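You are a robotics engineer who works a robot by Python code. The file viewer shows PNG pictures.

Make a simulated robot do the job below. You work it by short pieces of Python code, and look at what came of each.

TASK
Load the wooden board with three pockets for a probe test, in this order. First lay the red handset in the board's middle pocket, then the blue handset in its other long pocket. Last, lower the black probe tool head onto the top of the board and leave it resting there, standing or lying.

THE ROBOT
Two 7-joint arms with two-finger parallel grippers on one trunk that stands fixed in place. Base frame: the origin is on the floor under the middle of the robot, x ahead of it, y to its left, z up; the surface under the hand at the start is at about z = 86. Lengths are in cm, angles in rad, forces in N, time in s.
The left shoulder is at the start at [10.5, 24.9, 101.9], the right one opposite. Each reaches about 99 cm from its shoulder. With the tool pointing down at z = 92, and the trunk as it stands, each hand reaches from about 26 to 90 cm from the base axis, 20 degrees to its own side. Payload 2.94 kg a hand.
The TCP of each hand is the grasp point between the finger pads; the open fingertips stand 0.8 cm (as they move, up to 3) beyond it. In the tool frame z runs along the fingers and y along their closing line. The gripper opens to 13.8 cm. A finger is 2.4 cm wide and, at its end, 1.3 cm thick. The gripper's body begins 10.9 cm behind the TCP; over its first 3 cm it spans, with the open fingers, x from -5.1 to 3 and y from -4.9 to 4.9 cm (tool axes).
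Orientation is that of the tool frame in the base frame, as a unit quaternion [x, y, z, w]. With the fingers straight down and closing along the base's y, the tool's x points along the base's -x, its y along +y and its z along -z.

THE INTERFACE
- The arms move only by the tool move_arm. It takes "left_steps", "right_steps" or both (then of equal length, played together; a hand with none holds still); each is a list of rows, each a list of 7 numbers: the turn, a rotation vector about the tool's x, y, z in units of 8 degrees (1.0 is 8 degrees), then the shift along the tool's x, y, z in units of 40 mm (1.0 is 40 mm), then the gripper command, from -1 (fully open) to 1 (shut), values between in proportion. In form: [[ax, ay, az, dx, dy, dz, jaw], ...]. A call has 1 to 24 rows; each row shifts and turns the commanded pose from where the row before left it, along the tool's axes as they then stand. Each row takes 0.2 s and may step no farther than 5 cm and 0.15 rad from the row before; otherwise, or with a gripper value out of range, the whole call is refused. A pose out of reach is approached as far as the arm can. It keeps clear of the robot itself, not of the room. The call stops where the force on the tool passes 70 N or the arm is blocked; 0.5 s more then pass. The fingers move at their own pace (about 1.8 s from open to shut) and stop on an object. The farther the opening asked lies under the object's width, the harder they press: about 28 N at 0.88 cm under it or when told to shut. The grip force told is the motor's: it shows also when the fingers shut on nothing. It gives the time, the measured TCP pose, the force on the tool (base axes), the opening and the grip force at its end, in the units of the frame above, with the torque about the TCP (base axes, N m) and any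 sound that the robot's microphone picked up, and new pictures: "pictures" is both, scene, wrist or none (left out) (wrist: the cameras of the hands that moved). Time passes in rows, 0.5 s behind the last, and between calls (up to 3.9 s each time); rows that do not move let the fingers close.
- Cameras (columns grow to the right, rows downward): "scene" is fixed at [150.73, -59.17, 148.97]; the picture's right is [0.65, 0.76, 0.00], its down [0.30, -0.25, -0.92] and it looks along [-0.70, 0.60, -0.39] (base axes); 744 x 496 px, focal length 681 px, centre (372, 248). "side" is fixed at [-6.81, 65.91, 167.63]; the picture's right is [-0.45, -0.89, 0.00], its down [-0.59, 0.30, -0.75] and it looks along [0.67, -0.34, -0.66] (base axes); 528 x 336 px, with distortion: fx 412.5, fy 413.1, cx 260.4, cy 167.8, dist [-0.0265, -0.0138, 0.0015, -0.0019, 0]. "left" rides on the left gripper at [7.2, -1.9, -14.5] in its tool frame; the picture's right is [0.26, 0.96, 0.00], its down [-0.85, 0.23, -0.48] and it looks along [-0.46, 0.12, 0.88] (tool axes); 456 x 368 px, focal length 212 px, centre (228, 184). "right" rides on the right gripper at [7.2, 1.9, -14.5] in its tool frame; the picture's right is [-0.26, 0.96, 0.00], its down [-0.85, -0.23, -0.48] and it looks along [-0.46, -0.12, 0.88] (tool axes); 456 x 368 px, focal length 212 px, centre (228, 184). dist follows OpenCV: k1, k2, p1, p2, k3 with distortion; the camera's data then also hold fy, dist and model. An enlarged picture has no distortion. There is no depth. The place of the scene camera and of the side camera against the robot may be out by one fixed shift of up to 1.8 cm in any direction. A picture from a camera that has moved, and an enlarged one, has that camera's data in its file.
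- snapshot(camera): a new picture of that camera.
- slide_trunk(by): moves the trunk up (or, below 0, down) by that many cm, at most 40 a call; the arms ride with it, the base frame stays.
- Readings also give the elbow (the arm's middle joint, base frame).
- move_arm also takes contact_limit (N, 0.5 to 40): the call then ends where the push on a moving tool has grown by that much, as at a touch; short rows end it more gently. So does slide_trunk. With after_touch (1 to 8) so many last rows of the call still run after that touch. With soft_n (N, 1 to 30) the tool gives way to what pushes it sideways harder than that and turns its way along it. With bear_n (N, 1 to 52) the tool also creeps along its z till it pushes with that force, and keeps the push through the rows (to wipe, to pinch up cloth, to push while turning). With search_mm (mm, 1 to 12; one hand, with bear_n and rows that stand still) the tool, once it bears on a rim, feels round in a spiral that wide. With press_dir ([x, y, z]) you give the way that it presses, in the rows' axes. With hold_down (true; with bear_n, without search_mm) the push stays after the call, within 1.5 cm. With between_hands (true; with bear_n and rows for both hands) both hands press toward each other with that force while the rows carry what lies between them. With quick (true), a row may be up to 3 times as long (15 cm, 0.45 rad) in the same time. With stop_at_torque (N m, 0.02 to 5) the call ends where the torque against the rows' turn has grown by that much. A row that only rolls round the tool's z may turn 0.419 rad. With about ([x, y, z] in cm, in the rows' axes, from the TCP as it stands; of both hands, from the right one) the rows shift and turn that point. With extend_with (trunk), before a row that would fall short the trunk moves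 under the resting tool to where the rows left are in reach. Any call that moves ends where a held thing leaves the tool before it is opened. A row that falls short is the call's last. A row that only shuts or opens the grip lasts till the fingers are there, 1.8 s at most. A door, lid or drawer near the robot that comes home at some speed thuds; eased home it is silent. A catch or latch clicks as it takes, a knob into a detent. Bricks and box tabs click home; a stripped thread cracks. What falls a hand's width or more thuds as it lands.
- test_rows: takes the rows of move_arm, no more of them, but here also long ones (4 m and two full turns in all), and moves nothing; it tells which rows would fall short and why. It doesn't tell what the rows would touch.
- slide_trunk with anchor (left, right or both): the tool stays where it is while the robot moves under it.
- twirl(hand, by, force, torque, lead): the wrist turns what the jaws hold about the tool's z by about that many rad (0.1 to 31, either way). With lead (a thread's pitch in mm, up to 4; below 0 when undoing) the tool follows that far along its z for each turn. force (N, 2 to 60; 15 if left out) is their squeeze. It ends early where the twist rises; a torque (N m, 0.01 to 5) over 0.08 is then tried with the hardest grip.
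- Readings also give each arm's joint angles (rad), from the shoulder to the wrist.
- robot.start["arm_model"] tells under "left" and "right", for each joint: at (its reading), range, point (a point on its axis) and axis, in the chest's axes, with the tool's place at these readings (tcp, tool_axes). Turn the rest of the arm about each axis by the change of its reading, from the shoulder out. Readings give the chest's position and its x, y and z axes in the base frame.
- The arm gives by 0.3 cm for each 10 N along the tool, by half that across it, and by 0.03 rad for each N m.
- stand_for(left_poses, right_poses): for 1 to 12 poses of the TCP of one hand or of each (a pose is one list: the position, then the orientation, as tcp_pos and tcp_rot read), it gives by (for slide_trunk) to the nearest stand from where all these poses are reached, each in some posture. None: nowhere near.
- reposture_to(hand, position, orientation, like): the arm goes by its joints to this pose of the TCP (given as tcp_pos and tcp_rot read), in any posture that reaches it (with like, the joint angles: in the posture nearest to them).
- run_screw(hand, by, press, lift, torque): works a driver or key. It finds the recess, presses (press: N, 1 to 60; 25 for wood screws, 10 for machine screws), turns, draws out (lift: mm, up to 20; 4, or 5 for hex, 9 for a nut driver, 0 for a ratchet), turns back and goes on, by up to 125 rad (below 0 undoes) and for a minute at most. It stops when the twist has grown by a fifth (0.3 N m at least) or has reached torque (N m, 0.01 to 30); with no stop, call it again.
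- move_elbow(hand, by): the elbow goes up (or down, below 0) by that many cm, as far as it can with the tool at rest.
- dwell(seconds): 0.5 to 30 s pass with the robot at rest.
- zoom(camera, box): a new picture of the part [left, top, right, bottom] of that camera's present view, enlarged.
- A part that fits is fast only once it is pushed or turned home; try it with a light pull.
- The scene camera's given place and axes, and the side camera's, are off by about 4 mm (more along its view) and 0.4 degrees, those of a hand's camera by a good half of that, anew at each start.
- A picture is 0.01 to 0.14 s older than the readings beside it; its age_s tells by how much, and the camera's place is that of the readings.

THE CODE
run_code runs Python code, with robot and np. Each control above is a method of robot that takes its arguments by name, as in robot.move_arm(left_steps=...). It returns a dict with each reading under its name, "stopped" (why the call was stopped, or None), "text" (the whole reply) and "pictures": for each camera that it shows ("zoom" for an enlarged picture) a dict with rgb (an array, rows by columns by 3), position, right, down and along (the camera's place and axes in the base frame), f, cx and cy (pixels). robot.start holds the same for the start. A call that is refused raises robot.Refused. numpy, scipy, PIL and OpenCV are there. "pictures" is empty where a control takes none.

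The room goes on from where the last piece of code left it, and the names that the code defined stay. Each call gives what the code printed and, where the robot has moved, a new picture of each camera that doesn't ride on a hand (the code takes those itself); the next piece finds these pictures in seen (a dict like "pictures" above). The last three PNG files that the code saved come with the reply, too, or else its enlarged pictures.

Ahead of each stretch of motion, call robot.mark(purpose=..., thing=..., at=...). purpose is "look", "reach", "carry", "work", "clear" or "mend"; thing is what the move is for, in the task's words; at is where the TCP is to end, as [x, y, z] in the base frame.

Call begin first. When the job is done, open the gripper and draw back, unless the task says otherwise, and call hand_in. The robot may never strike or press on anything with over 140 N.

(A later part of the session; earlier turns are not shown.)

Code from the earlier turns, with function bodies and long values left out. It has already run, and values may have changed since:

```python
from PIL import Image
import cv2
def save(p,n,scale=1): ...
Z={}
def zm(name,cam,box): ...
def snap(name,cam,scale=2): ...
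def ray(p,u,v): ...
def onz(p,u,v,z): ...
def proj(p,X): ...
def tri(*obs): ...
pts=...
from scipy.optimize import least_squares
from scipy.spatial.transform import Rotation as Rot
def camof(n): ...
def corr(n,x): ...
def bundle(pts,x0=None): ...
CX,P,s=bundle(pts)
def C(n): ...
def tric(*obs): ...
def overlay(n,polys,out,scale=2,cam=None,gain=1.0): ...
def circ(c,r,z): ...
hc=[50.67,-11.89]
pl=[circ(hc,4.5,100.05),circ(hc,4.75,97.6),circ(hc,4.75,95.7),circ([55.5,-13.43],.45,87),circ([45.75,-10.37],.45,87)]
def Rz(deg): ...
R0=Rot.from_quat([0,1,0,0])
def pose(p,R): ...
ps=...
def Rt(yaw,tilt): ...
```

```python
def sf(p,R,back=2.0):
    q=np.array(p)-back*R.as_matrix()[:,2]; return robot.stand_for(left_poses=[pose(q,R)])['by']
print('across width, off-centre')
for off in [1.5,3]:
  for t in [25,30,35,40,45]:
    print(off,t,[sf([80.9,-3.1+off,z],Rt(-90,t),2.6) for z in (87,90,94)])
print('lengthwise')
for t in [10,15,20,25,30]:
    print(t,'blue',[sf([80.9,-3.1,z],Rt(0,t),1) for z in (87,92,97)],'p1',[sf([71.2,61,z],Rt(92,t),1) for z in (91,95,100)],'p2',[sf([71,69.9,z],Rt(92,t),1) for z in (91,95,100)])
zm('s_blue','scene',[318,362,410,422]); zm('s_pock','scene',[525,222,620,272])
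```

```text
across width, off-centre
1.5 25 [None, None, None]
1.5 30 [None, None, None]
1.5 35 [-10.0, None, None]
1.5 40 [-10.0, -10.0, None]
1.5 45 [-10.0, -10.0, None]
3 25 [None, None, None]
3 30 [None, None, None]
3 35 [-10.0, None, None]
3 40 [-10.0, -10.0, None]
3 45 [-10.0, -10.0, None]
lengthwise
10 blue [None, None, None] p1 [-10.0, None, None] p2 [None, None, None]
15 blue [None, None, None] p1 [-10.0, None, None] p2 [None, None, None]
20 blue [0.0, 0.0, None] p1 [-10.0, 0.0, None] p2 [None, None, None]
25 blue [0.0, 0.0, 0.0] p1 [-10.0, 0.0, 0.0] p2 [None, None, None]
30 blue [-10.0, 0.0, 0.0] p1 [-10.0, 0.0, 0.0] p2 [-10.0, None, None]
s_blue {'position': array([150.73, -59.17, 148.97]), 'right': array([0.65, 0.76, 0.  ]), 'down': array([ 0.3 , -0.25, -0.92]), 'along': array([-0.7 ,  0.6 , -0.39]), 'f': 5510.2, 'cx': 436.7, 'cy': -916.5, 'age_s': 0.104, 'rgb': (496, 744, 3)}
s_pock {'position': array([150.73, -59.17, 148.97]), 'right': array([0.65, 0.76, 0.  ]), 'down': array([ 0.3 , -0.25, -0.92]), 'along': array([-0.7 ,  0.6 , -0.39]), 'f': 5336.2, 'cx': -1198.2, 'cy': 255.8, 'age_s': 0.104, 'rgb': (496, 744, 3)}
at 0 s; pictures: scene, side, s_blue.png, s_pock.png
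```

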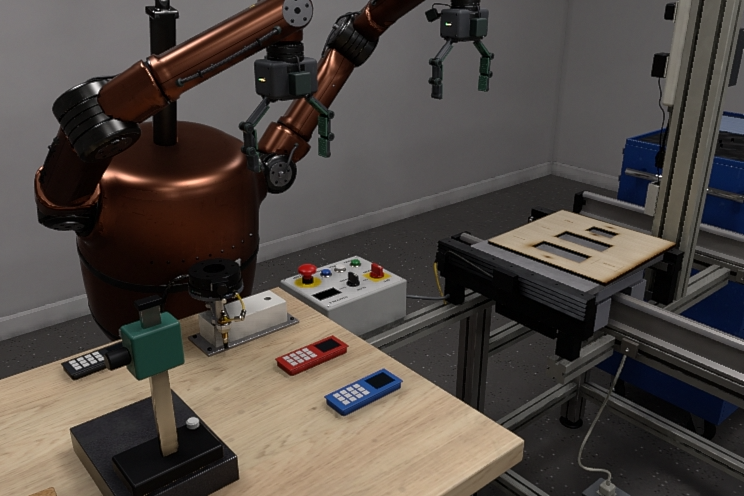

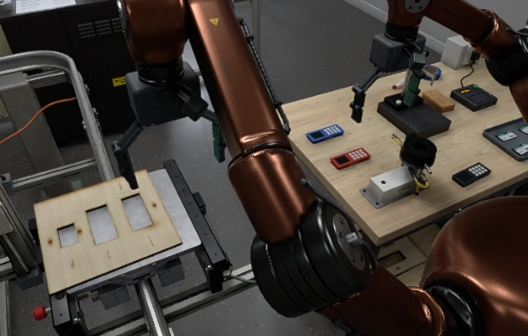

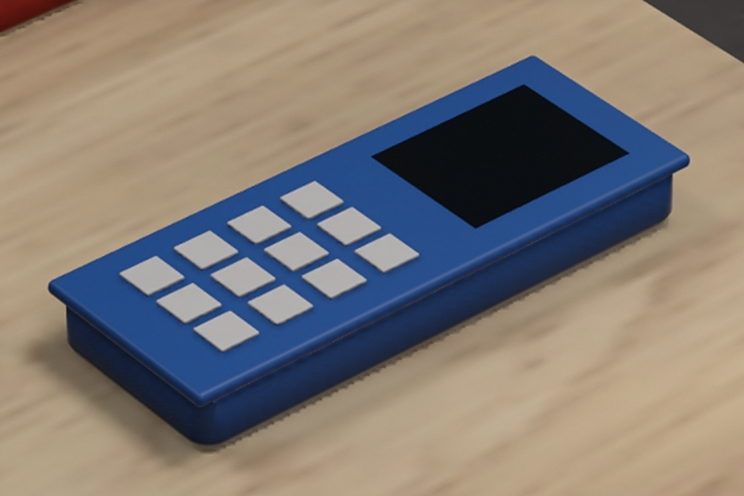

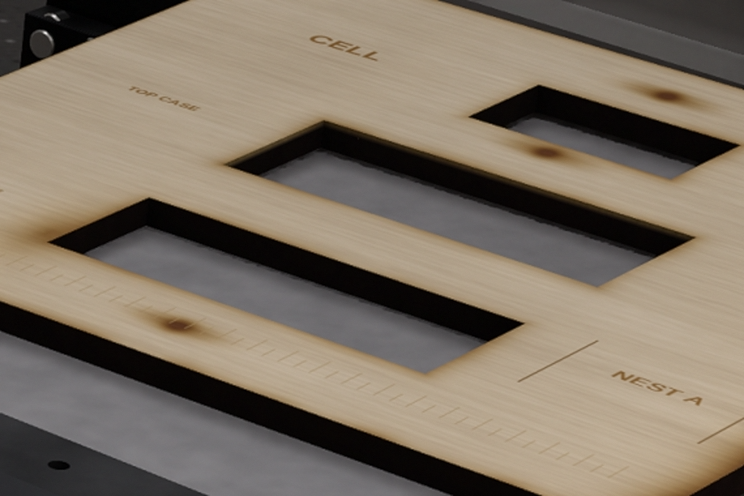

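```python
zm('s_lf','scene',[410,30,515,105]); zm('s_rf','scene',[230,85,350,180])
S=robot.start
def TP(r,h='left'): return np.array(r[h+'_tcp_pos'],float),Rot.from_quat(r[h+'_tcp_rot'])
def tipz(op): return -7.0+np.sqrt(100-(op/2-0.64)**2)
def pads(r,h='left',L=3.2):
    p,R=TP(r,h); op=r[h+'_opening']; t=tipz(op); out=[]
    for s in (-1,1):
        out.append(p+R.apply([[-1.2,s*op/2,t],[1.2,s*op/2,t],[1.2,s*op/2,t-L],[-1.2,s*op/2,t-L]]))
    return out
print(tipz(13.8),tipz(12.2),tipz(7),tipz(4.7))
overlay('s_lf',pads(S),'o1.png',1.5,gain=.6);overlay('s_rf',pads(S,'right'),'o2.png',1.5,gain=.6);overlay('l0',pads(S),'o3.png',2.5,gain=.6)
```

```text
s_lf {'position': array([150.73, -59.17, 148.97]), 'right': array([0.65, 0.76, 0.  ]), 'down': array([ 0.3 , -0.25, -0.92]), 'along': array([-0.7 ,  0.6 , -0.39]), 'f': 4506.2, 'cx': -226.5, 'cy': 1441.7, 'age_s': 0.104, 'rgb': (496, 744, 3)}
s_rf {'position': array([150.73, -59.17, 148.97]), 'right': array([0.65, 0.76, 0.  ]), 'down': array([ 0.3 , -0.25, -0.92]), 'along': array([-0.7 ,  0.6 , -0.39]), 'f': 3557.5, 'cx': 800.1, 'cy': 851.0, 'age_s': 0.104, 'rgb': (496, 744, 3)}
0.7982305685328379 1.3778517532837729 2.5822961757607974 2.8527102870225516
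at 0 s; pictures: o1.png, o2.png, o3.png
```

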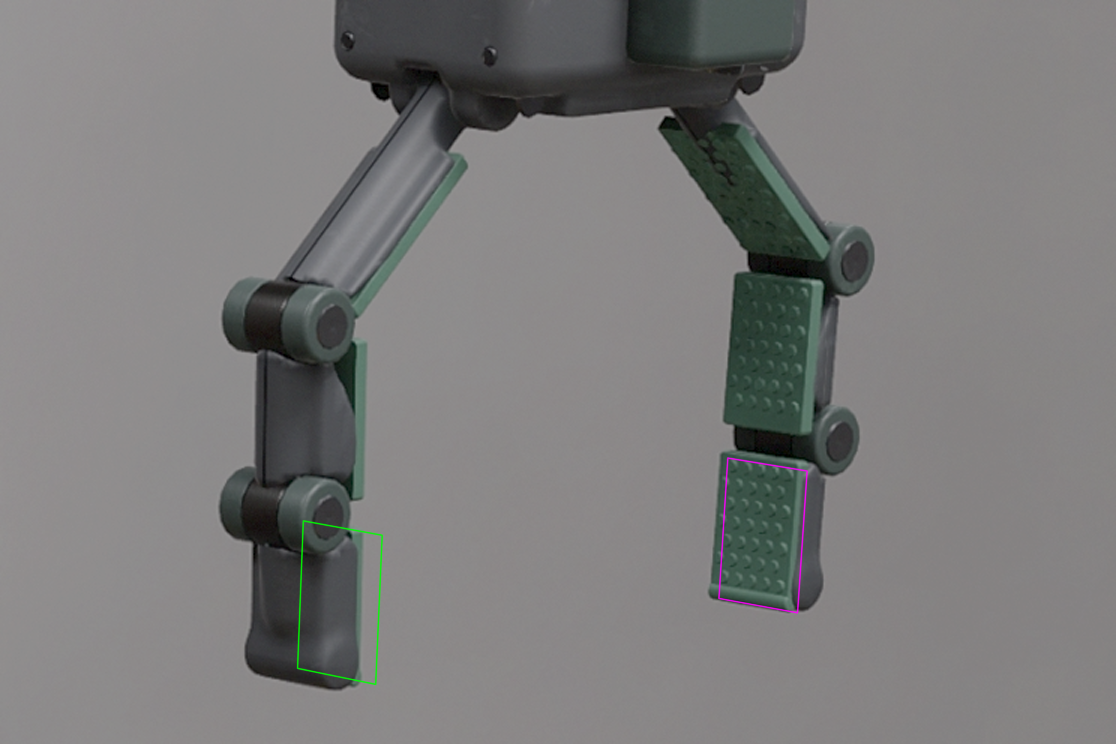

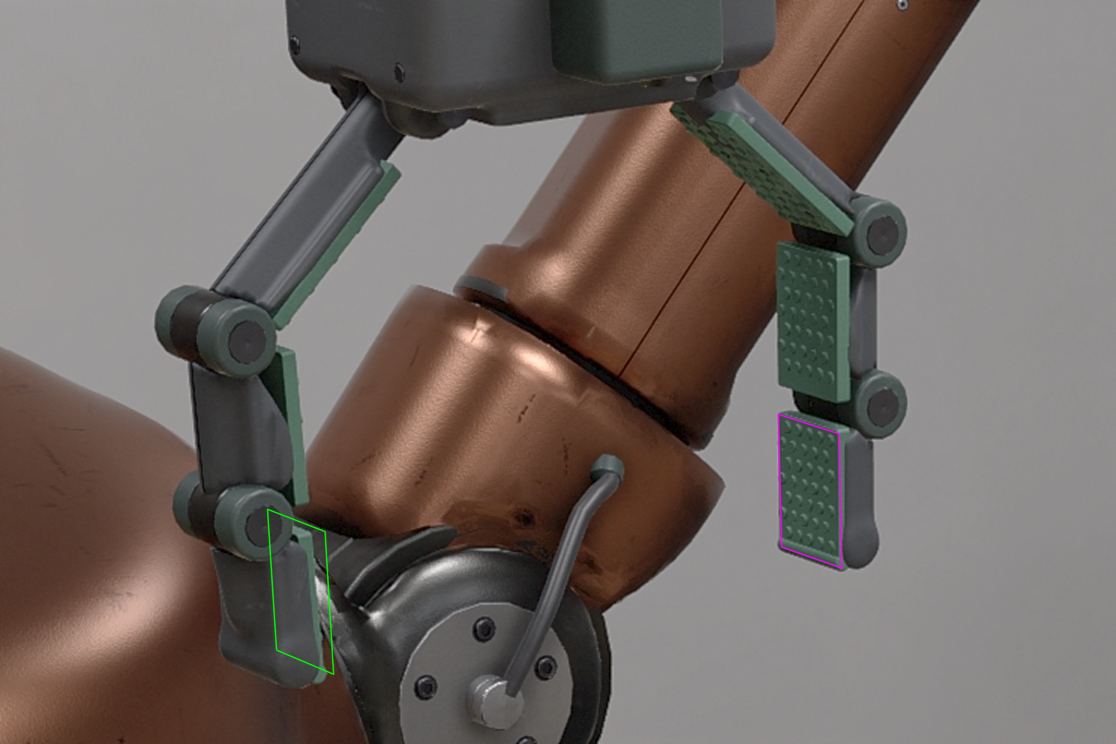

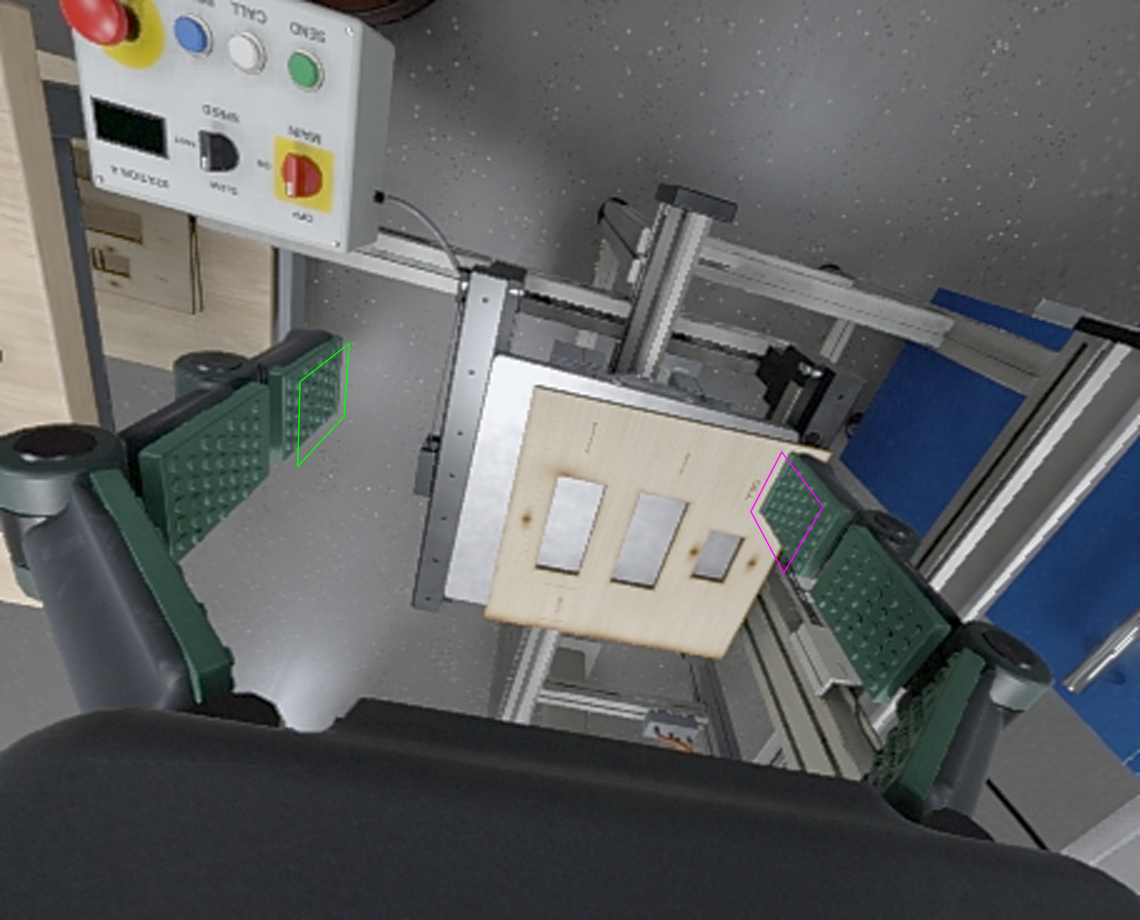

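```python
from scipy.spatial.transform import Slerp
def jaw(op): return float(np.clip(1-2*op/13.8,-1,1))
def bez(ctrl,s):
    c=[np.array(a,float) for a in ctrl]
    while len(c)>1: c=[a*(1-s)+b*s for a,b in zip(c[:-1],c[1:])]
    return c[0]
def prof(n,a=0.2,b=0.25):
    t=(np.arange(n)+.5)/n; v=np.minimum(1,np.minimum(t/a if a else 1,(1-t)/b if b else 1))*np.ones(n); return np.cumsum(v)/v.sum()
def path(ctrl,Ra,Rb,n,r0=0,r1=1,a=.2,b=.25):
    ss=np.linspace(0,1,400); q=np.array([bez(ctrl,s) for s in ss]); L=np.r_[0,np.cumsum(np.linalg.norm(np.diff(q,axis=0),axis=1))]+ss*1e-9
    sl=Slerp([0,1],Rot.concatenate([Ra,Rb])); out=[]
    for f in prof(n,a,b):
        out.append((bez(ctrl,np.interp(f*L[-1],L,ss)),sl(float(np.clip((f-r0)/(r1-r0),0,1)))))
    return out
def rows(start,poses,j):
    p,R=start; out=[]
    js=j if hasattr(j,'__len__') else [j]*len(poses)
    for (q,Q),jj in zip(poses,js):
        w=(R.inv()*Q).as_rotvec(); d=R.inv().apply(q-p)
        out.append([float(x) for x in np.r_[np.degrees(w)/8,d/4,jj]]); p,R=q,Q
    a=np.array(out); print('rows',len(out),'max step %.2f cm %.3f rad'%(np.linalg.norm(a[:,3:6],axis=1).max()*4,np.radians(np.linalg.norm(a[:,:3],axis=1).max()*8)))
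    return out
def tipz(op): return -4.0+np.sqrt(49-(op/2-1.8)**2)
def tcp_for(tip,R,op): return np.array(tip,float)-tipz(op)*R.as_matrix()[:,2]
cur=S
redc=np.mean([P[k] for k in P if k.startswith('red')],0); bluec=np.mean([P[k] for k in P if k.startswith('blue')],0)
Rr=Rt(-90,25); g=tcp_for(redc+[0,0,-.4],Rr,4.7); pre=g+[0,1.5,6]
print(redc,bluec,g,pre)
pL,RL=TP(cur); pR,RR=TP(cur,'right')
park=np.array([42,-42,120.])
lr=rows((pL,RL),path([pL,[60,38,118],pre+[0,8,12],pre],RL,Rr,22),list(np.linspace(-1,jaw(7),12))+[jaw(7)]*10)
rp=path([pR,[50,-22,121],park],RR,Rz(-40)*RR,15); rp+= [rp[-1]]*7
rr=rows((pR,RR),rp,-1)
print(robot.test_rows(left_steps=lr,right_steps=rr)['text'])
Z['s0']=S['pictures']['scene'];Z['d0']=S['pictures']['side']
print('press base',[onz(C('s0'),u,v,85.8) for u,v in [(75,447),(238,478)]], 'press top', tric(('s0',168,452),('d0',410,103)))
```

```text
[66.91 -3.11 87.37] [80.9  -3.11 87.41] [66.91 -1.85 89.66] [66.91 -0.35 95.66]
rows 22 max step 3.87 cm 0.095 rad
rows 22 max step 4.13 cm 0.060 rad
left hand would fall short: row 14, 15, 16, 17, 18, 19, 21 (row 14: joint 2 at its end (1 is at the shoulder); short by 4.2 cm and 0.105 rad; another posture of the arm reaches the last pose; with extend_with the robot looks for a place from which the rows are in reach)
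right hand would fall short: row 11, 12, 13, 14 (row 11: joint 1, 6 at its end (1 is at the shoulder); short by 1.6 cm and 0.017 rad; another posture of the arm reaches the last pose; with extend_with the robot looks for a place from which the rows are in reach)
press base [array([ 63.94, -42.08,  85.8 ]), array([ 84.17, -27.55,  85.8 ])] press top (array([ 78.75, -35.02,  90.82]), [0.67, 0.67])
at 0 s; pictures: scene, side
```

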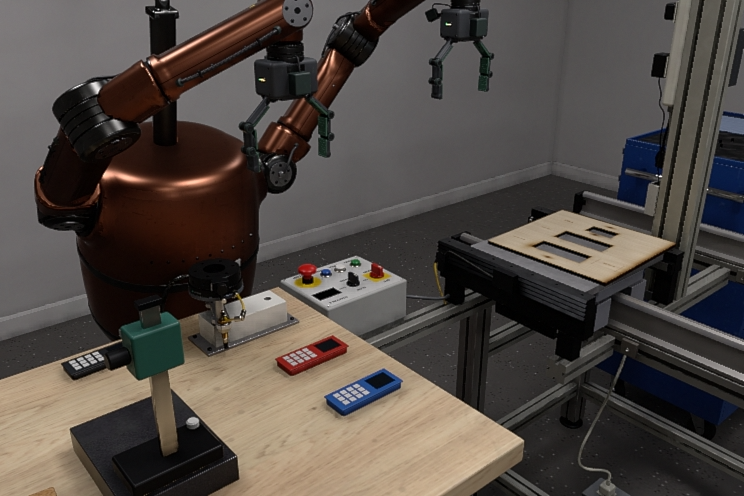

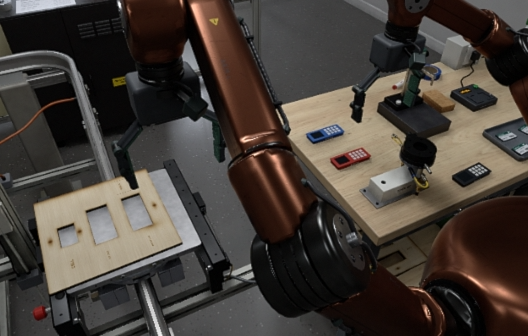

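```python
AM=S['arm_model']
def fk(q,h='left',r=None,full=False):
    r=r or cur; m=AM[h]; Rm=np.eye(3); t=np.zeros(3); J=[]
    for i in range(7):
        a=np.array(m['axis'][i]); a=a/np.linalg.norm(a); p=np.array(m['point'][i]); J.append(Rm@p+t)
        Ri=cv2.Rodrigues(a*(q[i]-m['at'][i]))[0]; t=t+Rm@(p-Ri@p); Rm=Rm@Ri
    Cx=np.array(r['chest axes']).T; c=np.array(r['chest position'])
    pos=c+Cx@(Rm@np.array(m['tcp'])+t); R=Cx@Rm@np.array(m['tool_axes']).T
    return (pos,R,[c+Cx@j for j in J]) if full else (pos,R)
print(fk(S['left_joint angles']))
def ik(p,R,q0,h='left',wm=0.02):
    lo,hi=np.array(AM[h]['range']).T; mid=(lo+hi)/2; hw=(hi-lo)/2; Rm=R.as_matrix()
    def f(q):
        a,B=fk(q,h); return np.r_[a-p,30*Rot.from_matrix(Rm.T@B).as_rotvec(),wm*10*((q-mid)/hw)**3]
    s=least_squares(f,np.clip(q0,lo+1e-3,hi-1e-3),bounds=(lo,hi),max_nfev=150); return s.x,np.linalg.norm(s.fun[:6])
p1c=np.mean([P[k] for k in P if k.startswith('p1')],0);p2c=np.mean([P[k] for k in P if k.startswith('p2')],0)
uax=Rz(-17.5).apply([1,0,0]); Rlay=Rot.from_rotvec(uax*np.radians(65))
keys={'pre':(pre,Rr),'red':(g,Rr),'p2':(tcp_for(p2c+[0,0,.4],Rt(2,25),4.7),Rt(2,25)),'p2up':(tcp_for(p2c+[0,0,5],Rt(2,25),4.7),Rt(2,25)),
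'blue':(tcp_for(bluec-[0,0,.4],Rt(0,25),12.2),Rt(0,25)),'p1':(tcp_for(p1c+[0,0,.4],Rt(92,25),12.2),Rt(92,25)),
'head':(tcp_for([50.7,-11.9,98.5],Rt(-62,20),8.8),Rt(-62,20)),'lay':(tcp_for([60.5,66,95],Rlay*Rt(-62,20),8.8),Rlay*Rt(-62,20))}
rng=np.random.default_rng(0); lo,hi=np.array(AM['left']['range']).T
for k,(p,R) in keys.items():
    sols=[]
    for i in range(14):
        q,e=ik(p,R,rng.uniform(lo,hi))
        if e<.3 and not any(np.abs(q-s_).max()<.5 for s_ in sols): sols.append(q)
    print(k)
    for q in sorted(sols,key=lambda q:(q[1]>1.4,q[5])): print('   ',q,'elbow',fk(q,full=True)[2][3])
```

```text
(array([ 45.43,  54.1 , 122.72]), array([[-1., -0.,  0.],
       [-0.,  1.,  0.],
       [-0.,  0., -1.]]))
pre
    [ 2.55 -0.33  2.36  1.26 -1.52 -1.74 -1.83] elbow [ 34.87  -2.87 118.85]
    [ 1.85  0.9  -1.13  1.67  1.95 -1.36 -0.36] elbow [ 46.01  38.94 112.57]
    [ 2.04  0.91 -1.59  1.32 -0.88  1.22  2.31] elbow [ 45.11  37.68 117.21]
red
    [ 2.51 -0.38  2.42  1.3  -1.49 -1.65 -1.86] elbow [ 34.88  -3.94 116.43]
    [ 1.77  0.86 -1.16  1.71  1.86 -1.28 -0.34] elbow [ 46.84  38.52 109.23]
    [ 1.96  0.87 -1.6   1.35 -0.93  1.13  2.33] elbow [ 46.31  37.09 114.32]
    [ 2.59 -0.34  2.56  1.7   1.56  1.57  0.9 ] elbow [ 33.85  -3.68 118.91]
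p2
    [ 1.91  0.69  1.75  0.84 -1.3  -1.54 -1.06] elbow [ 46.8   37.15 112.35]
    [2.03 0.68 1.96 1.27 1.65 1.44 1.66] elbow [ 46.42  35.8  115.51]
    [ 1.37  1.66 -0.99  1.26  1.73 -1.28  0.01] elbow [ 24.97  58.97 110.95]
    [-0.87  2.28  0.83  1.02  2.26 -1.05 -0.19] elbow [ 26.76  53.78 118.44]
    [-0.79  2.39  0.13  0.81 -0.12  1.01  2.41] elbow [ 28.14  52.37 119.33]
    [ 1.61  1.64 -1.45  0.85 -1.13  1.23  2.72] elbow [ 26.19  58.18 112.4 ]
p2up
    [2.1  0.72 1.93 1.2  1.58 1.46 1.72] elbow [ 45.22  36.38 118.24]
    [ 1.56  1.65 -1.11  1.2   1.74 -1.36 -0.01] elbow [ 25.77  58.23 112.84]
    [-0.84  2.3   0.89  0.94  2.22 -1.16 -0.19] elbow [ 27.02  53.23 119.15]
    [-0.76  2.4   0.14  0.71 -0.15  1.12  2.43] elbow [ 28.32  51.89 119.92]
    [ 1.73  1.62 -1.46  0.77 -1.18  1.33  2.71] elbow [ 27.04  57.46 113.73]
blue
    [ 1.96  0.57 -1.48  1.41  1.39 -1.32  1.3 ] elbow [ 49.14  26.51 112.29]
p1
    [ 1.81  0.29  1.55  0.88 -1.69 -1.51  0.8 ] elbow [ 50.05  24.11 105.4 ]
    [ 2.08  0.31  1.93  1.28  1.09  1.21 -2.64] elbow [ 48.59  22.07 114.68]
    [ 1.93  1.31 -1.73  0.88 -1.63  1.6  -1.61] elbow [ 36.94  50.45 115.32]
    [-1.15  2.57  1.25  1.05  1.63 -1.55  1.82] elbow [ 35.8   47.27 115.36]
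head
    [ 2.14  0.78 -1.17  2.07  1.84 -1.33  0.75] elbow [ 45.22  32.27 121.11]
    [ 2.81  0.72 -2.21  1.79 -0.47  0.77  3.  ] elbow [ 32.04  26.25 137.31]
    [ 2.08  0.73 -1.18  1.69 -1.31  1.42 -2.75] elbow [ 46.58  30.81 118.82]
lay
    [ 2.83  0.68  2.41  1.93 -0.49 -0.12  1.79] elbow [ 31.42  29.35 137.3 ]
    [ 2.72  0.53  2.46  1.83 -1.51 -0.08  3.  ] elbow [ 35.57  24.31 134.81]
    [ 1.75 -0.    1.62  2.2   2.27  1.24  0.04] elbow [48.5  14.48 99.54]
    [-0.18  1.82  0.39  2.12  0.86 -1.45 -0.53] elbow [ 14.35  61.07 111.35]
    [ 0.64  2.05 -0.57  2.17  0.93 -1.26 -0.39] elbow [ 13.99  58.63 118.45]
    [-0.06  1.85  0.46  1.81 -2.14  1.41  2.28] elbow [ 15.13  60.53 112.98]
at 0 s; pictures: none, as the robot has not moved
```

```python
park=np.array([45,-40,111.])
rp=path([pR,[53,-20,115],park],RR,Rt(-35,5),15); rp+= [rp[-1]]*7
rr=rows((pR,RR),rp,-1)
print(robot.test_rows(right_steps=rr)['text'])
jl=list(np.linspace(-1,jaw(7),12))+[jaw(7)]*10
cands={'a':[pL,[66,48,105],pre+[0,10,8],pre],'b':[pL,[62,56,100],pre+[0,16,8],pre],'c':[pL,[72,55,110],pre+[4,14,8],pre],'d':[pL,pre+[0,10,6],pre]}
LR={}
for k,c in cands.items():
    LR[k]=rows((pL,RL),path(c,RL,Rr,22),jl); print(k,robot.test_rows(left_steps=LR[k],right_steps=rr)['text'])
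print(ik(*keys['p1'],[1.9,1.2,-1.5,1.3,1.4,-1.5,1.5]))
```

```text
rows 22 max step 3.96 cm 0.053 rad
every row is in reach
rows 22 max step 3.98 cm 0.095 rad
a left hand would fall short: row 15, 16, 17, 18, 19, 20, 21 (row 15: joint 2 at its end (1 is at the shoulder); short by 3.6 cm and 0.087 rad; another posture of the arm reaches the last pose; with extend_with the robot looks for a place from which the rows are in reach)
rows 22 max step 4.13 cm 0.095 rad
b left hand would fall short: row 15, 16, 17, 18, 19, 20, 21 (row 15: joint 2 at its end (1 is at the shoulder); short by 1.0 cm and 0.017 rad; another posture of the arm reaches the last pose; with extend_with the robot looks for a place from which the rows are in reach)
rows 22 max step 4.23 cm 0.095 rad
c left hand would fall short: row 13, 14, 15, 16, 17, 18, 19, 20, 21 (row 13: joint 2 at its end (1 is at the shoulder); short by 1.2 cm and 0.017 rad; another posture of the arm reaches the last pose; with extend_with the robot looks for a place from which the rows are in reach)
rows 22 max step 3.77 cm 0.095 rad
d left hand would fall short: row 15, 16, 17, 18, 19, 20, 21 (row 15: joint 2 at its end (1 is at the shoulder); short by 1.8 cm and 0.052 rad; another posture of the arm reaches the last pose; with extend_with the robot looks for a place from which the rows are in reach)
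(array([ 1.9 ,  1.35, -1.7 ,  1.31,  1.5 , -1.62,  1.93]), np.float64(0.0007368224420573182))
at 0 s; pictures: scene, side
```

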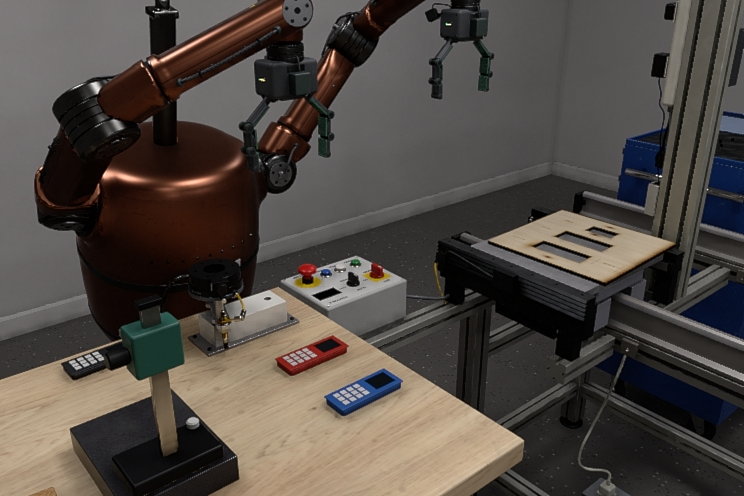

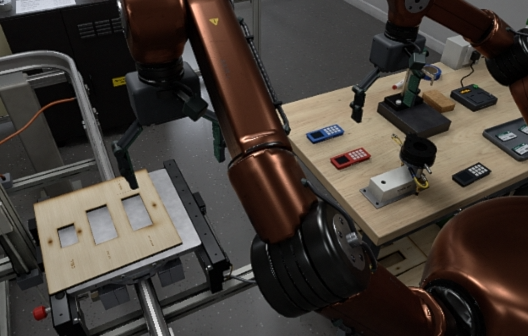

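```python
via=np.array([66.5,4,102.])
qv,e=ik(via,Rr,[1.85,0.9,-1.13,1.67,1.95,-1.36,-0.36]); print(qv,e)
q0=np.array(S['left_joint angles'])
for s_ in np.linspace(0,1,11):
    p,R,J=fk(q0+(qv-q0)*s_,full=True); print(round(s_,1),p,R[:,2],'elbow',J[3],'wrist',J[5])
zm('s_pillar','scene',[560,0,744,300])
```

```text
[ 1.94  0.99 -1.11  1.63  2.07 -1.45 -0.42] 0.0006743989132973997
0.0 [ 45.43  54.1  122.72] [ 0.  0. -1.] elbow [ 14.53  47.97 131.52] wrist [ 45.4   54.09 148.42]
0.1 [ 45.06  58.34 119.03] [ 0.08 -0.12 -0.99] elbow [ 12.64  52.35 127.74] wrist [ 42.92  61.29 144.48]
0.2 [ 46.45  60.43 114.27] [ 0.14 -0.23 -0.96] elbow [ 12.44  55.94 123.3 ] wrist [ 42.82  66.32 139.02]
0.3 [ 49.55  60.03 109.29] [ 0.17 -0.34 -0.93] elbow [ 13.99  58.52 118.73] wrist [ 45.12  68.69 133.08]
0.4 [ 53.91  57.01 104.89] [ 0.18 -0.43 -0.88] elbow [ 17.12  59.89 114.58] wrist [ 49.39  68.09 127.64]
0.5 [ 58.82  51.46 101.68] [ 0.15 -0.51 -0.85] elbow [ 21.5   59.94 111.36] wrist [ 54.86  64.43 123.51]
0.6 [63.41 43.72 99.92] [ 0.11 -0.55 -0.83] elbow [ 26.68  58.6  109.41] wrist [ 60.48  57.9  121.15]
0.7 [66.88 34.35 99.53] [ 0.07 -0.57 -0.82] elbow [ 32.07  55.9  108.95] wrist [ 65.2   48.95 120.62]
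0.8 [ 68.65  24.09 100.14] [ 0.02 -0.55 -0.83] elbow [ 37.09  51.95 110.02] wrist [ 68.1   38.25 121.59]
0.9 [ 68.47  13.72 101.16] [-0.   -0.5  -0.87] elbow [ 41.2   46.94 112.45] wrist [ 68.58  26.59 123.41]
1.0 [ 66.5   4.  102. ] [ 0.   -0.42 -0.91] elbow [ 43.94  41.09 115.96] wrist [ 66.5   14.86 125.3 ]
s_pillar {'position': array([150.73, -59.17, 148.97]), 'right': array([0.65, 0.76, 0.  ]), 'down': array([ 0.3 , -0.25, -0.92]), 'along': array([-0.7 ,  0.6 , -0.39]), 'f': 1126.5, 'cx': 129.0, 'cy': 410.0, 'age_s': 0.104, 'rgb': (496, 744, 3)}
at 0 s; pictures: s_pillar.png
```

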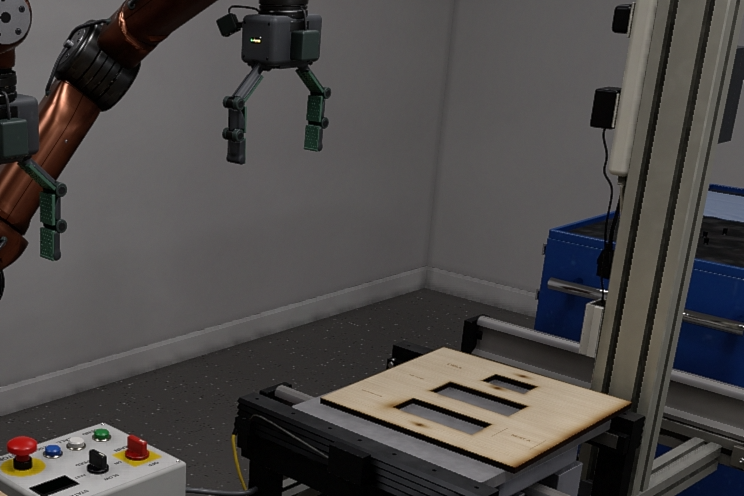

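```python
robot.mark(purpose='clear',thing='right hand out of the way of the handsets and probe tool head',at=list(map(float,park)))
cur=robot.move_arm(right_steps=rr[:15]); print(cur['stopped'],cur['right_tcp_pos'],cur['right_elbow'])
assert cur['stopped'] is None
via=np.array([66.5,5,104.]); qv,e=ik(via,Rr,qv)
robot.mark(purpose='reach',thing='red handset',at=list(map(float,g)))
cur=robot.reposture_to(hand='left',position=list(map(float,via)),orientation=list(map(float,Rr.as_quat())),like=list(map(float,qv))); print(cur['text'])
assert cur['stopped'] is None
p,R=TP(cur); lr=rows((p,R),path([p,pre],R,Rr,5),jaw(7)); t=robot.test_rows(left_steps=lr)['text']; print(t)
if 'every row' in t:
    cur=robot.move_arm(left_steps=lr); print(cur['text'])
snap('l1','left')
```

```text
None [45.26, -40.2, 111.05] [18.95, -57.61, 119.83]
time: 8.4
left_tcp_pos: [66.45, 4.94, 103.94]
left_tcp_rot: [0.69, 0.691, -0.152, 0.154]
left_ft_force: [-0.2, -0.2, 0.7]
left_moment: [0.03, -0.04, 0.02]
left_opening: 13.78
left_finger_force: 0.1
left_joint angles: [1.92, 0.99, -1.038, 1.606, 2.054, -1.522, -0.412]
left_elbow: [44.09, 41.33, 115.5]
right_tcp_pos: [45.35, -40.15, 111.06]
right_tcp_rot: [0.299, 0.953, -0.01, 0.041]
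right_ft_force: [0.2, -0.3, -0.3]
right_moment: [-0.03, -0.01, -0.02]
right_opening: 13.79
right_finger_force: 0.0
right_joint angles: [2.552, 1.787, -1.712, 1.74, -1.155, 2.002, -2.039]
right_elbow: [19.01, -57.83, 120.34]
trunk travel left (down, up): [-19.5, 53.9]
chest position: [7.96, -0.09, 102.58]
chest axes: [[0.9755, 0.0, -0.2199], [0.0, 1.0, 0.0001], [0.2199, -0.0001, 0.9755]]
rows 5 max step 2.52 cm 0.001 rad
every row is in reach
time: 9.9
left_tcp_pos: [67.03, -0.3, 95.84]
left_tcp_rot: [0.69, 0.691, -0.155, 0.151]
left_ft_force: [0.0, 0.6, 0.2]
left_moment: [0.0, 0.0, -0.02]
left_opening: 6.98
left_finger_force: 0.1
left_joint angles: [1.848, 0.897, -1.119, 1.66, 1.953, -1.372, -0.361]
left_elbow: [46.17, 39.2, 112.03]
right_tcp_pos: [45.38, -40.15, 111.06]
right_tcp_rot: [0.299, 0.953, -0.01, 0.041]
right_ft_force: [0.1, 0.0, 0.1]
right_moment: [0.01, 0.01, 0.03]
right_opening: 13.79
right_finger_force: 0.1
right_joint angles: [2.555, 1.785, -1.71, 1.737, -1.154, 2.007, -2.037]
right_elbow: [19.04, -57.63, 119.9]
left joints allow a turn about the tool's z of: [2.618, -3.84]
trunk travel left (down, up): [-19.5, 53.9]
chest position: [7.92, -0.03, 102.46]
chest axes: [[0.9751, 0.0001, -0.2218], [-0.0001, 1.0, 0.0002], [0.2218, -0.0002, 0.9751]]
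l1 {'position': array([ 65.2 ,  12.35, 105.96]), 'right': array([ 0.96,  0.24, -0.12]), 'down': array([ 0.24, -0.57,  0.79]), 'along': array([ 0.12, -0.79, -0.6 ]), 'f': 211.9, 'cx': 228.0, 'cy': 184.0, 'age_s': 0.04, 'rgb': (368, 456, 3)}
at 10 s; pictures: scene, side, l1.png
```

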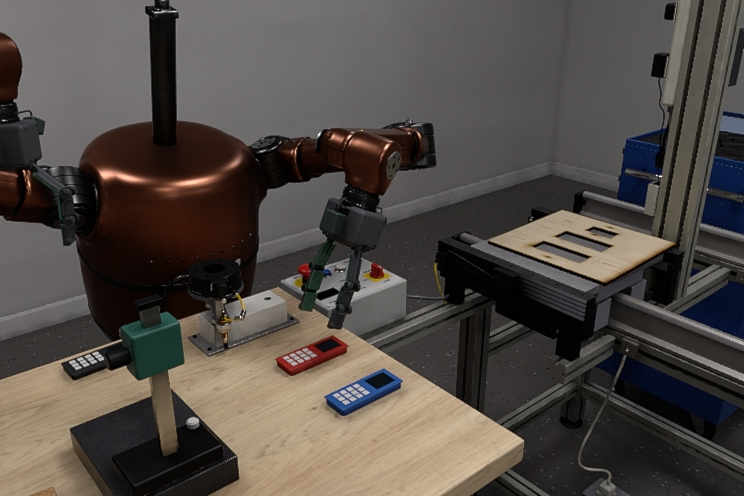

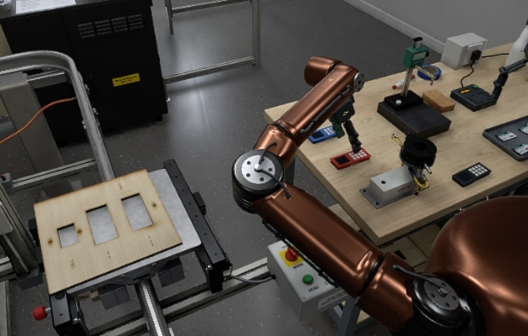

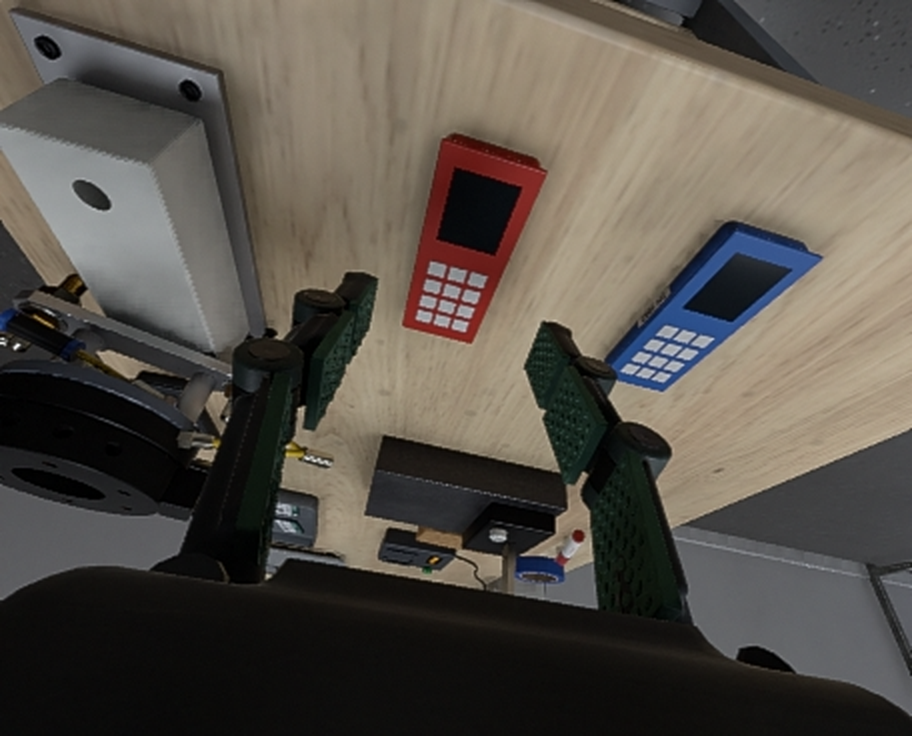

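```python
def quad(n): return np.array([P[n+s] for s in ('_near_R','_far_R','_far_L','_near_L')])
import io,contextlib
def zq(*a):
    with contextlib.redirect_stdout(io.StringIO()): return zm(*a)
zq('l_red1','left',[160,55,320,215]); zq('l_blue1','left',[290,95,425,205]); zq('s_f1','scene',[270,270,370,380])
overlay('l_red1',[quad('red')]+pads(cur),'o1.png',2.5,gain=.7);overlay('l_blue1',[quad('blue')],'o2.png',2,gain=.7);overlay('s_f1',pads(cur),'o3.png',2,gain=.6)
```

```text
at 10 s; pictures: o1.png, o2.png, o3.png
```

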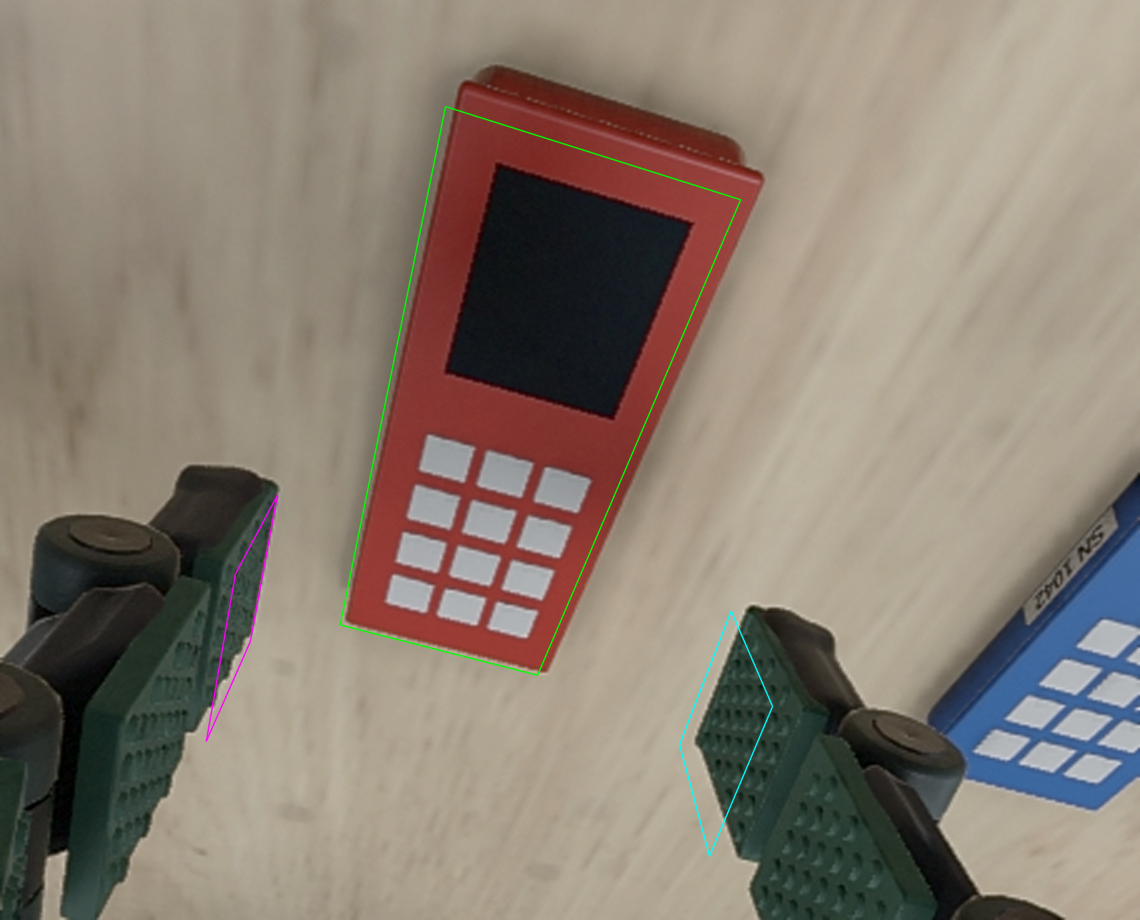

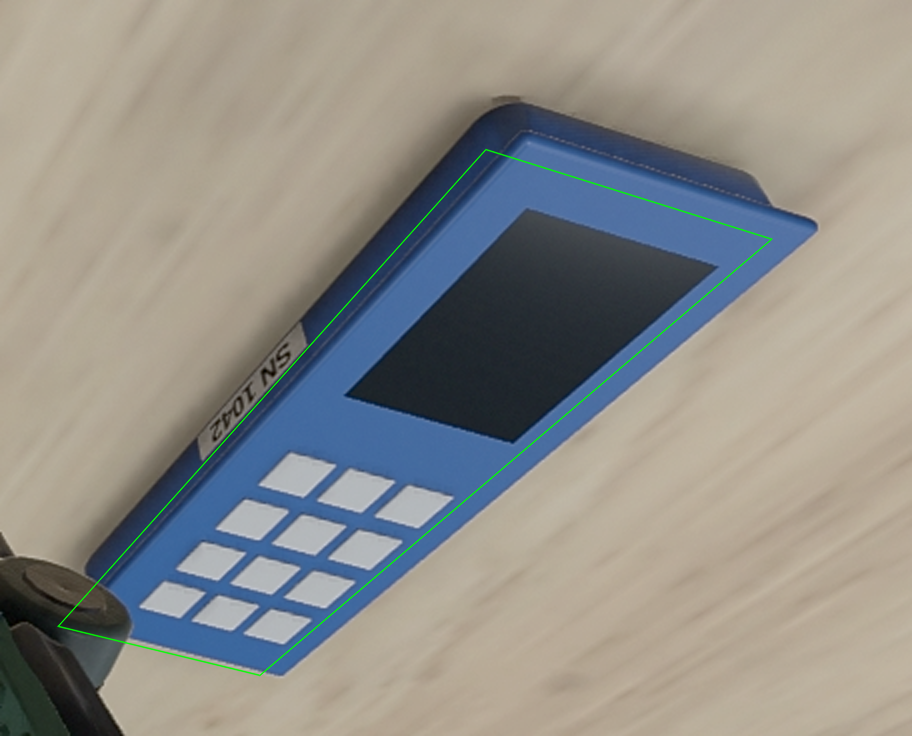

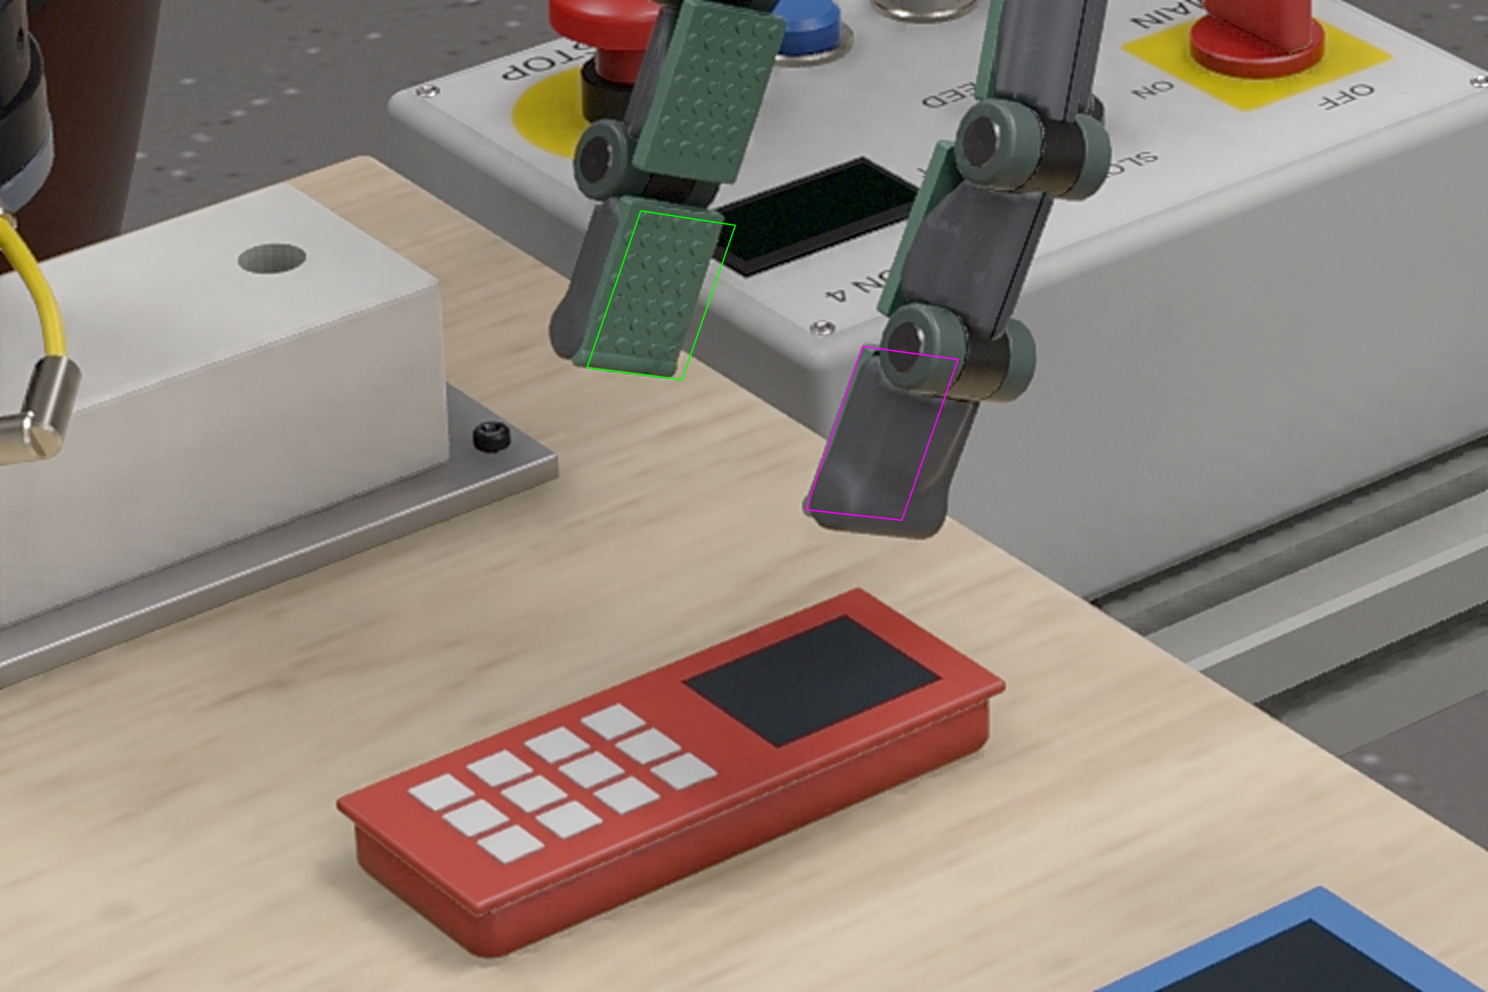

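```python
def add(k,n,u,v,s=1): pts.setdefault(k,[]).append((n,u/s,v/s))
for c,a,b,d,e in [('near_L',(497,163),(847,615),(528,208),(524,85)),('far_L',(693,223),(939,677),(719,267),(629,153)),('far_R',(613,419),(777,747),(513,443),(476,227)),('near_R',(445,372),(683,682),(345,395),(371,157))]:
    add('scrR_'+c,'l_red1',*a,2.5);add('scrR_'+c,'s_f1',*b,2);add('scrB_'+c,'l_blue1',*d,2);add('scrB_'+c,'s_blue',*e)
for c,a in [('near_L',(462,86)),('far_L',(764,180)),('far_R',(546,672)),('near_R',(345,622))]: add('red_'+c,'l_red1',*a,2.5)
for c,a in [('near_L',(525,137)),('far_L',(818,228)),('far_R',(281,675))]: add('blue_'+c,'l_blue1',*a,2)
add('hole','l1',91,194,2);add('blk_far_L','l1',151,166,2)
cur1=cur
fobs=[(cur1,'l_red1',1,-1,278/2.5,489/2.5),(cur1,'l_red1',1,1,748/2.5,608/2.5),(cur1,'l_red1',-1,1,696/2.5,740/2.5),(cur1,'s_f1',-1,-1,577/2,366/2),(cur1,'s_f1',1,-1,675/2,377/2),(cur1,'s_f1',-1,1,808/2,517/2)]
def bundle(pts):
    keys=list(pts); X0=np.concatenate([tri(*[o[:3] for o in pts[k]])[0] for k in keys])
    sg=np.array(([.3,.3,.5]+[.006]*3)*2+([.18,.18,.3]+[.0035]*3)*2+[.8]*3+[.05,.15,.15])
    def res(x):
        r=list(x[:30]/sg); Cc={}
        def c(n):
            if n not in Cc: Cc[n]=corr(n,x)
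            return Cc[n]
        Q={k:x[30+3*j:33+3*j] for j,k in enumerate(keys)}
        for k in keys:
            for n,u,v in pts[k]: r+=list((proj(c(n),Q[k])-[u,v])/1.0)
        for rd,n,sx,sy,u,v in fobs:
            p,R=TP(rd);op=rd['left_opening']; r+=list((proj(c(n),p+R.apply([sx*(1.2+x[27]),sy*(op/2+x[28]),tipz(op)+x[29]]))-[u,v])/1.5)
        for grp in (('red','blue'),('scr',),('b_','p1','p2')):
            z=np.array([Q[k][2] for k in keys if k.startswith(grp)]); r+=list((z-z.mean())/.04)
        return np.array(r)
    s=least_squares(res,np.concatenate([np.zeros(30),X0]),loss='soft_l1',f_scale=2,x_scale='jac')
    return s.x[:30],{k:s.x[30+3*j:33+3*j] for j,k in enumerate(keys)},s
CX,P,s=bundle(pts)
print(np.round(CX[:24].reshape(4,6)*[1,1,1,57.3,57.3,57.3],2),CX[24:],np.sqrt(np.mean(s.fun[30:]**2)))
for k in P: print(k,P[k])
for n in ('red','blue','p1','p2','b'): print(n,quad(n).mean(0))
print('table corner',tric(('s_f1',365/2,154/2),('r0',455/2,78/2)),'red bottom corner',tric(('s_f1',984/2,741/2),('l_red1',733/2.5,136/2.5)))
```

```text
[[ 0.08 -0.1   0.19  0.01 -0.39  0.13]
 [ 0.19 -0.08  0.24 -0.05  0.16 -0.32]
 [-0.04  0.06  0.6  -0.08  0.02  0.07]
 [-0.01  0.08  0.16 -0.04 -0.16  0.01]] [-0.02 -0.63  0.51 -0.04  0.06 -0.02] 0.8441728597358289
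red_near_R [64.6  -9.14 87.42]
red_far_R [69.32 -9.18 87.4 ]
red_far_L [69.36  3.01 87.39]
red_near_L [64.63  3.05 87.43]
blue_near_R [78.64 -9.19 87.42]
blue_far_R [83.29 -9.18 87.4 ]
blue_far_L [83.33  3.02 87.39]
blue_near_L [78.62  3.03 87.39]
b_near_R [56.66 53.61 89.7 ]
b_far_R [86.63 54.56 89.7 ]
b_far_L [85.67 84.67 89.72]
b_near_L [55.71 83.59 89.73]
p1_near_R [65.44 58.29 89.73]
p1_far_R [77.78 58.62 89.73]
p1_far_L [77.56 63.65 89.73]
p1_near_L [65.22 63.2  89.72]
p2_near_R [65.1  67.01 89.73]
p2_far_R [77.51 67.46 89.73]
p2_far_L [77.35 72.68 89.72]
p2_near_L [64.87 72.26 89.72]
hole [50.98 -1.78 91.02]
screw_far_L [53.76  1.58 87.22]
blk_far_L [53.93  0.35 90.94]
blk_near_L [48.11  0.48 90.9 ]
scrR_near_L [65.4   2.13 87.5 ]
scrB_near_L [79.39  2.11 87.49]
scrR_far_L [68.52  2.09 87.51]
scrB_far_L [82.56  2.1  87.5 ]
scrR_far_R [68.52 -1.83 87.52]
scrB_far_R [82.52 -1.84 87.51]
scrR_near_R [65.4  -1.81 87.51]
scrB_near_R [79.37 -1.86 87.5 ]
red [66.98 -3.06 87.41]
blue [80.97 -3.08 87.4 ]
p1 [71.5  60.94 89.72]
p2 [71.21 69.85 89.72]
b [71.17 69.11 89.71]
table corner (array([39.16,  7.79, 85.91]), [0.03, 0.03]) red bottom corner (array([68.9 ,  2.83, 85.98]), [0.03, 0.03])
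at 10 s; pictures: none, as the robot has not moved
```

```python
def show(r): print({k:r[k] for k in ('stopped','time','left_tcp_pos','left_tcp_rot','left_ft_force','left_moment','left_opening','left_finger_force','left_joint angles','left_elbow','chest position')}); print([l for l in r['text'].split('\n') if not l.startswith(('left_','right_','chest','trunk','time'))])
g=tcp_for([66.98,-3.2,87.18],Rr,4.7)
robot.mark(purpose='reach',thing='red handset',at=list(map(float,g)))
p,R=TP(cur); ps=path([p,g+[0,0,2],g],R,Rr,6,b=.6)
lr=rows((p,R),ps+[ps[-1]],[jaw(x) for x in (6.6,6.6,6.2,6.2,5.8,5.8,3.8)])
cur=robot.move_arm(left_steps=lr); show(cur); print(g)
zq('s_f2','scene',[265,310,365,385]); zq('l_red2','left',[150,60,330,240]); save(Z['l_red2'],'l_red2.png',2)
```

```text
rows 7 max step 1.71 cm 0.002 rad
{'stopped': None, 'time': 12.2, 'left_tcp_pos': [66.86, -1.85, 89.67], 'left_tcp_rot': [0.691, 0.69, -0.152, 0.154], 'left_ft_force': [0.8, 0.0, 0.1], 'left_moment': [-0.01, 0.02, 0.0], 'left_opening': 4.77, 'left_finger_force': 25.1, 'left_joint angles': [1.766, 0.864, -1.155, 1.717, 1.852, -1.281, -0.332], 'left_elbow': [46.83, 38.63, 109.11], 'chest position': [7.92, -0.03, 102.46]}
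["left joints allow a turn about the tool's z of: [2.618, -3.84]"]
[66.98 -1.94 89.88]
at 12 s; pictures: scene, side, s_f2.png, l_red2.png
```

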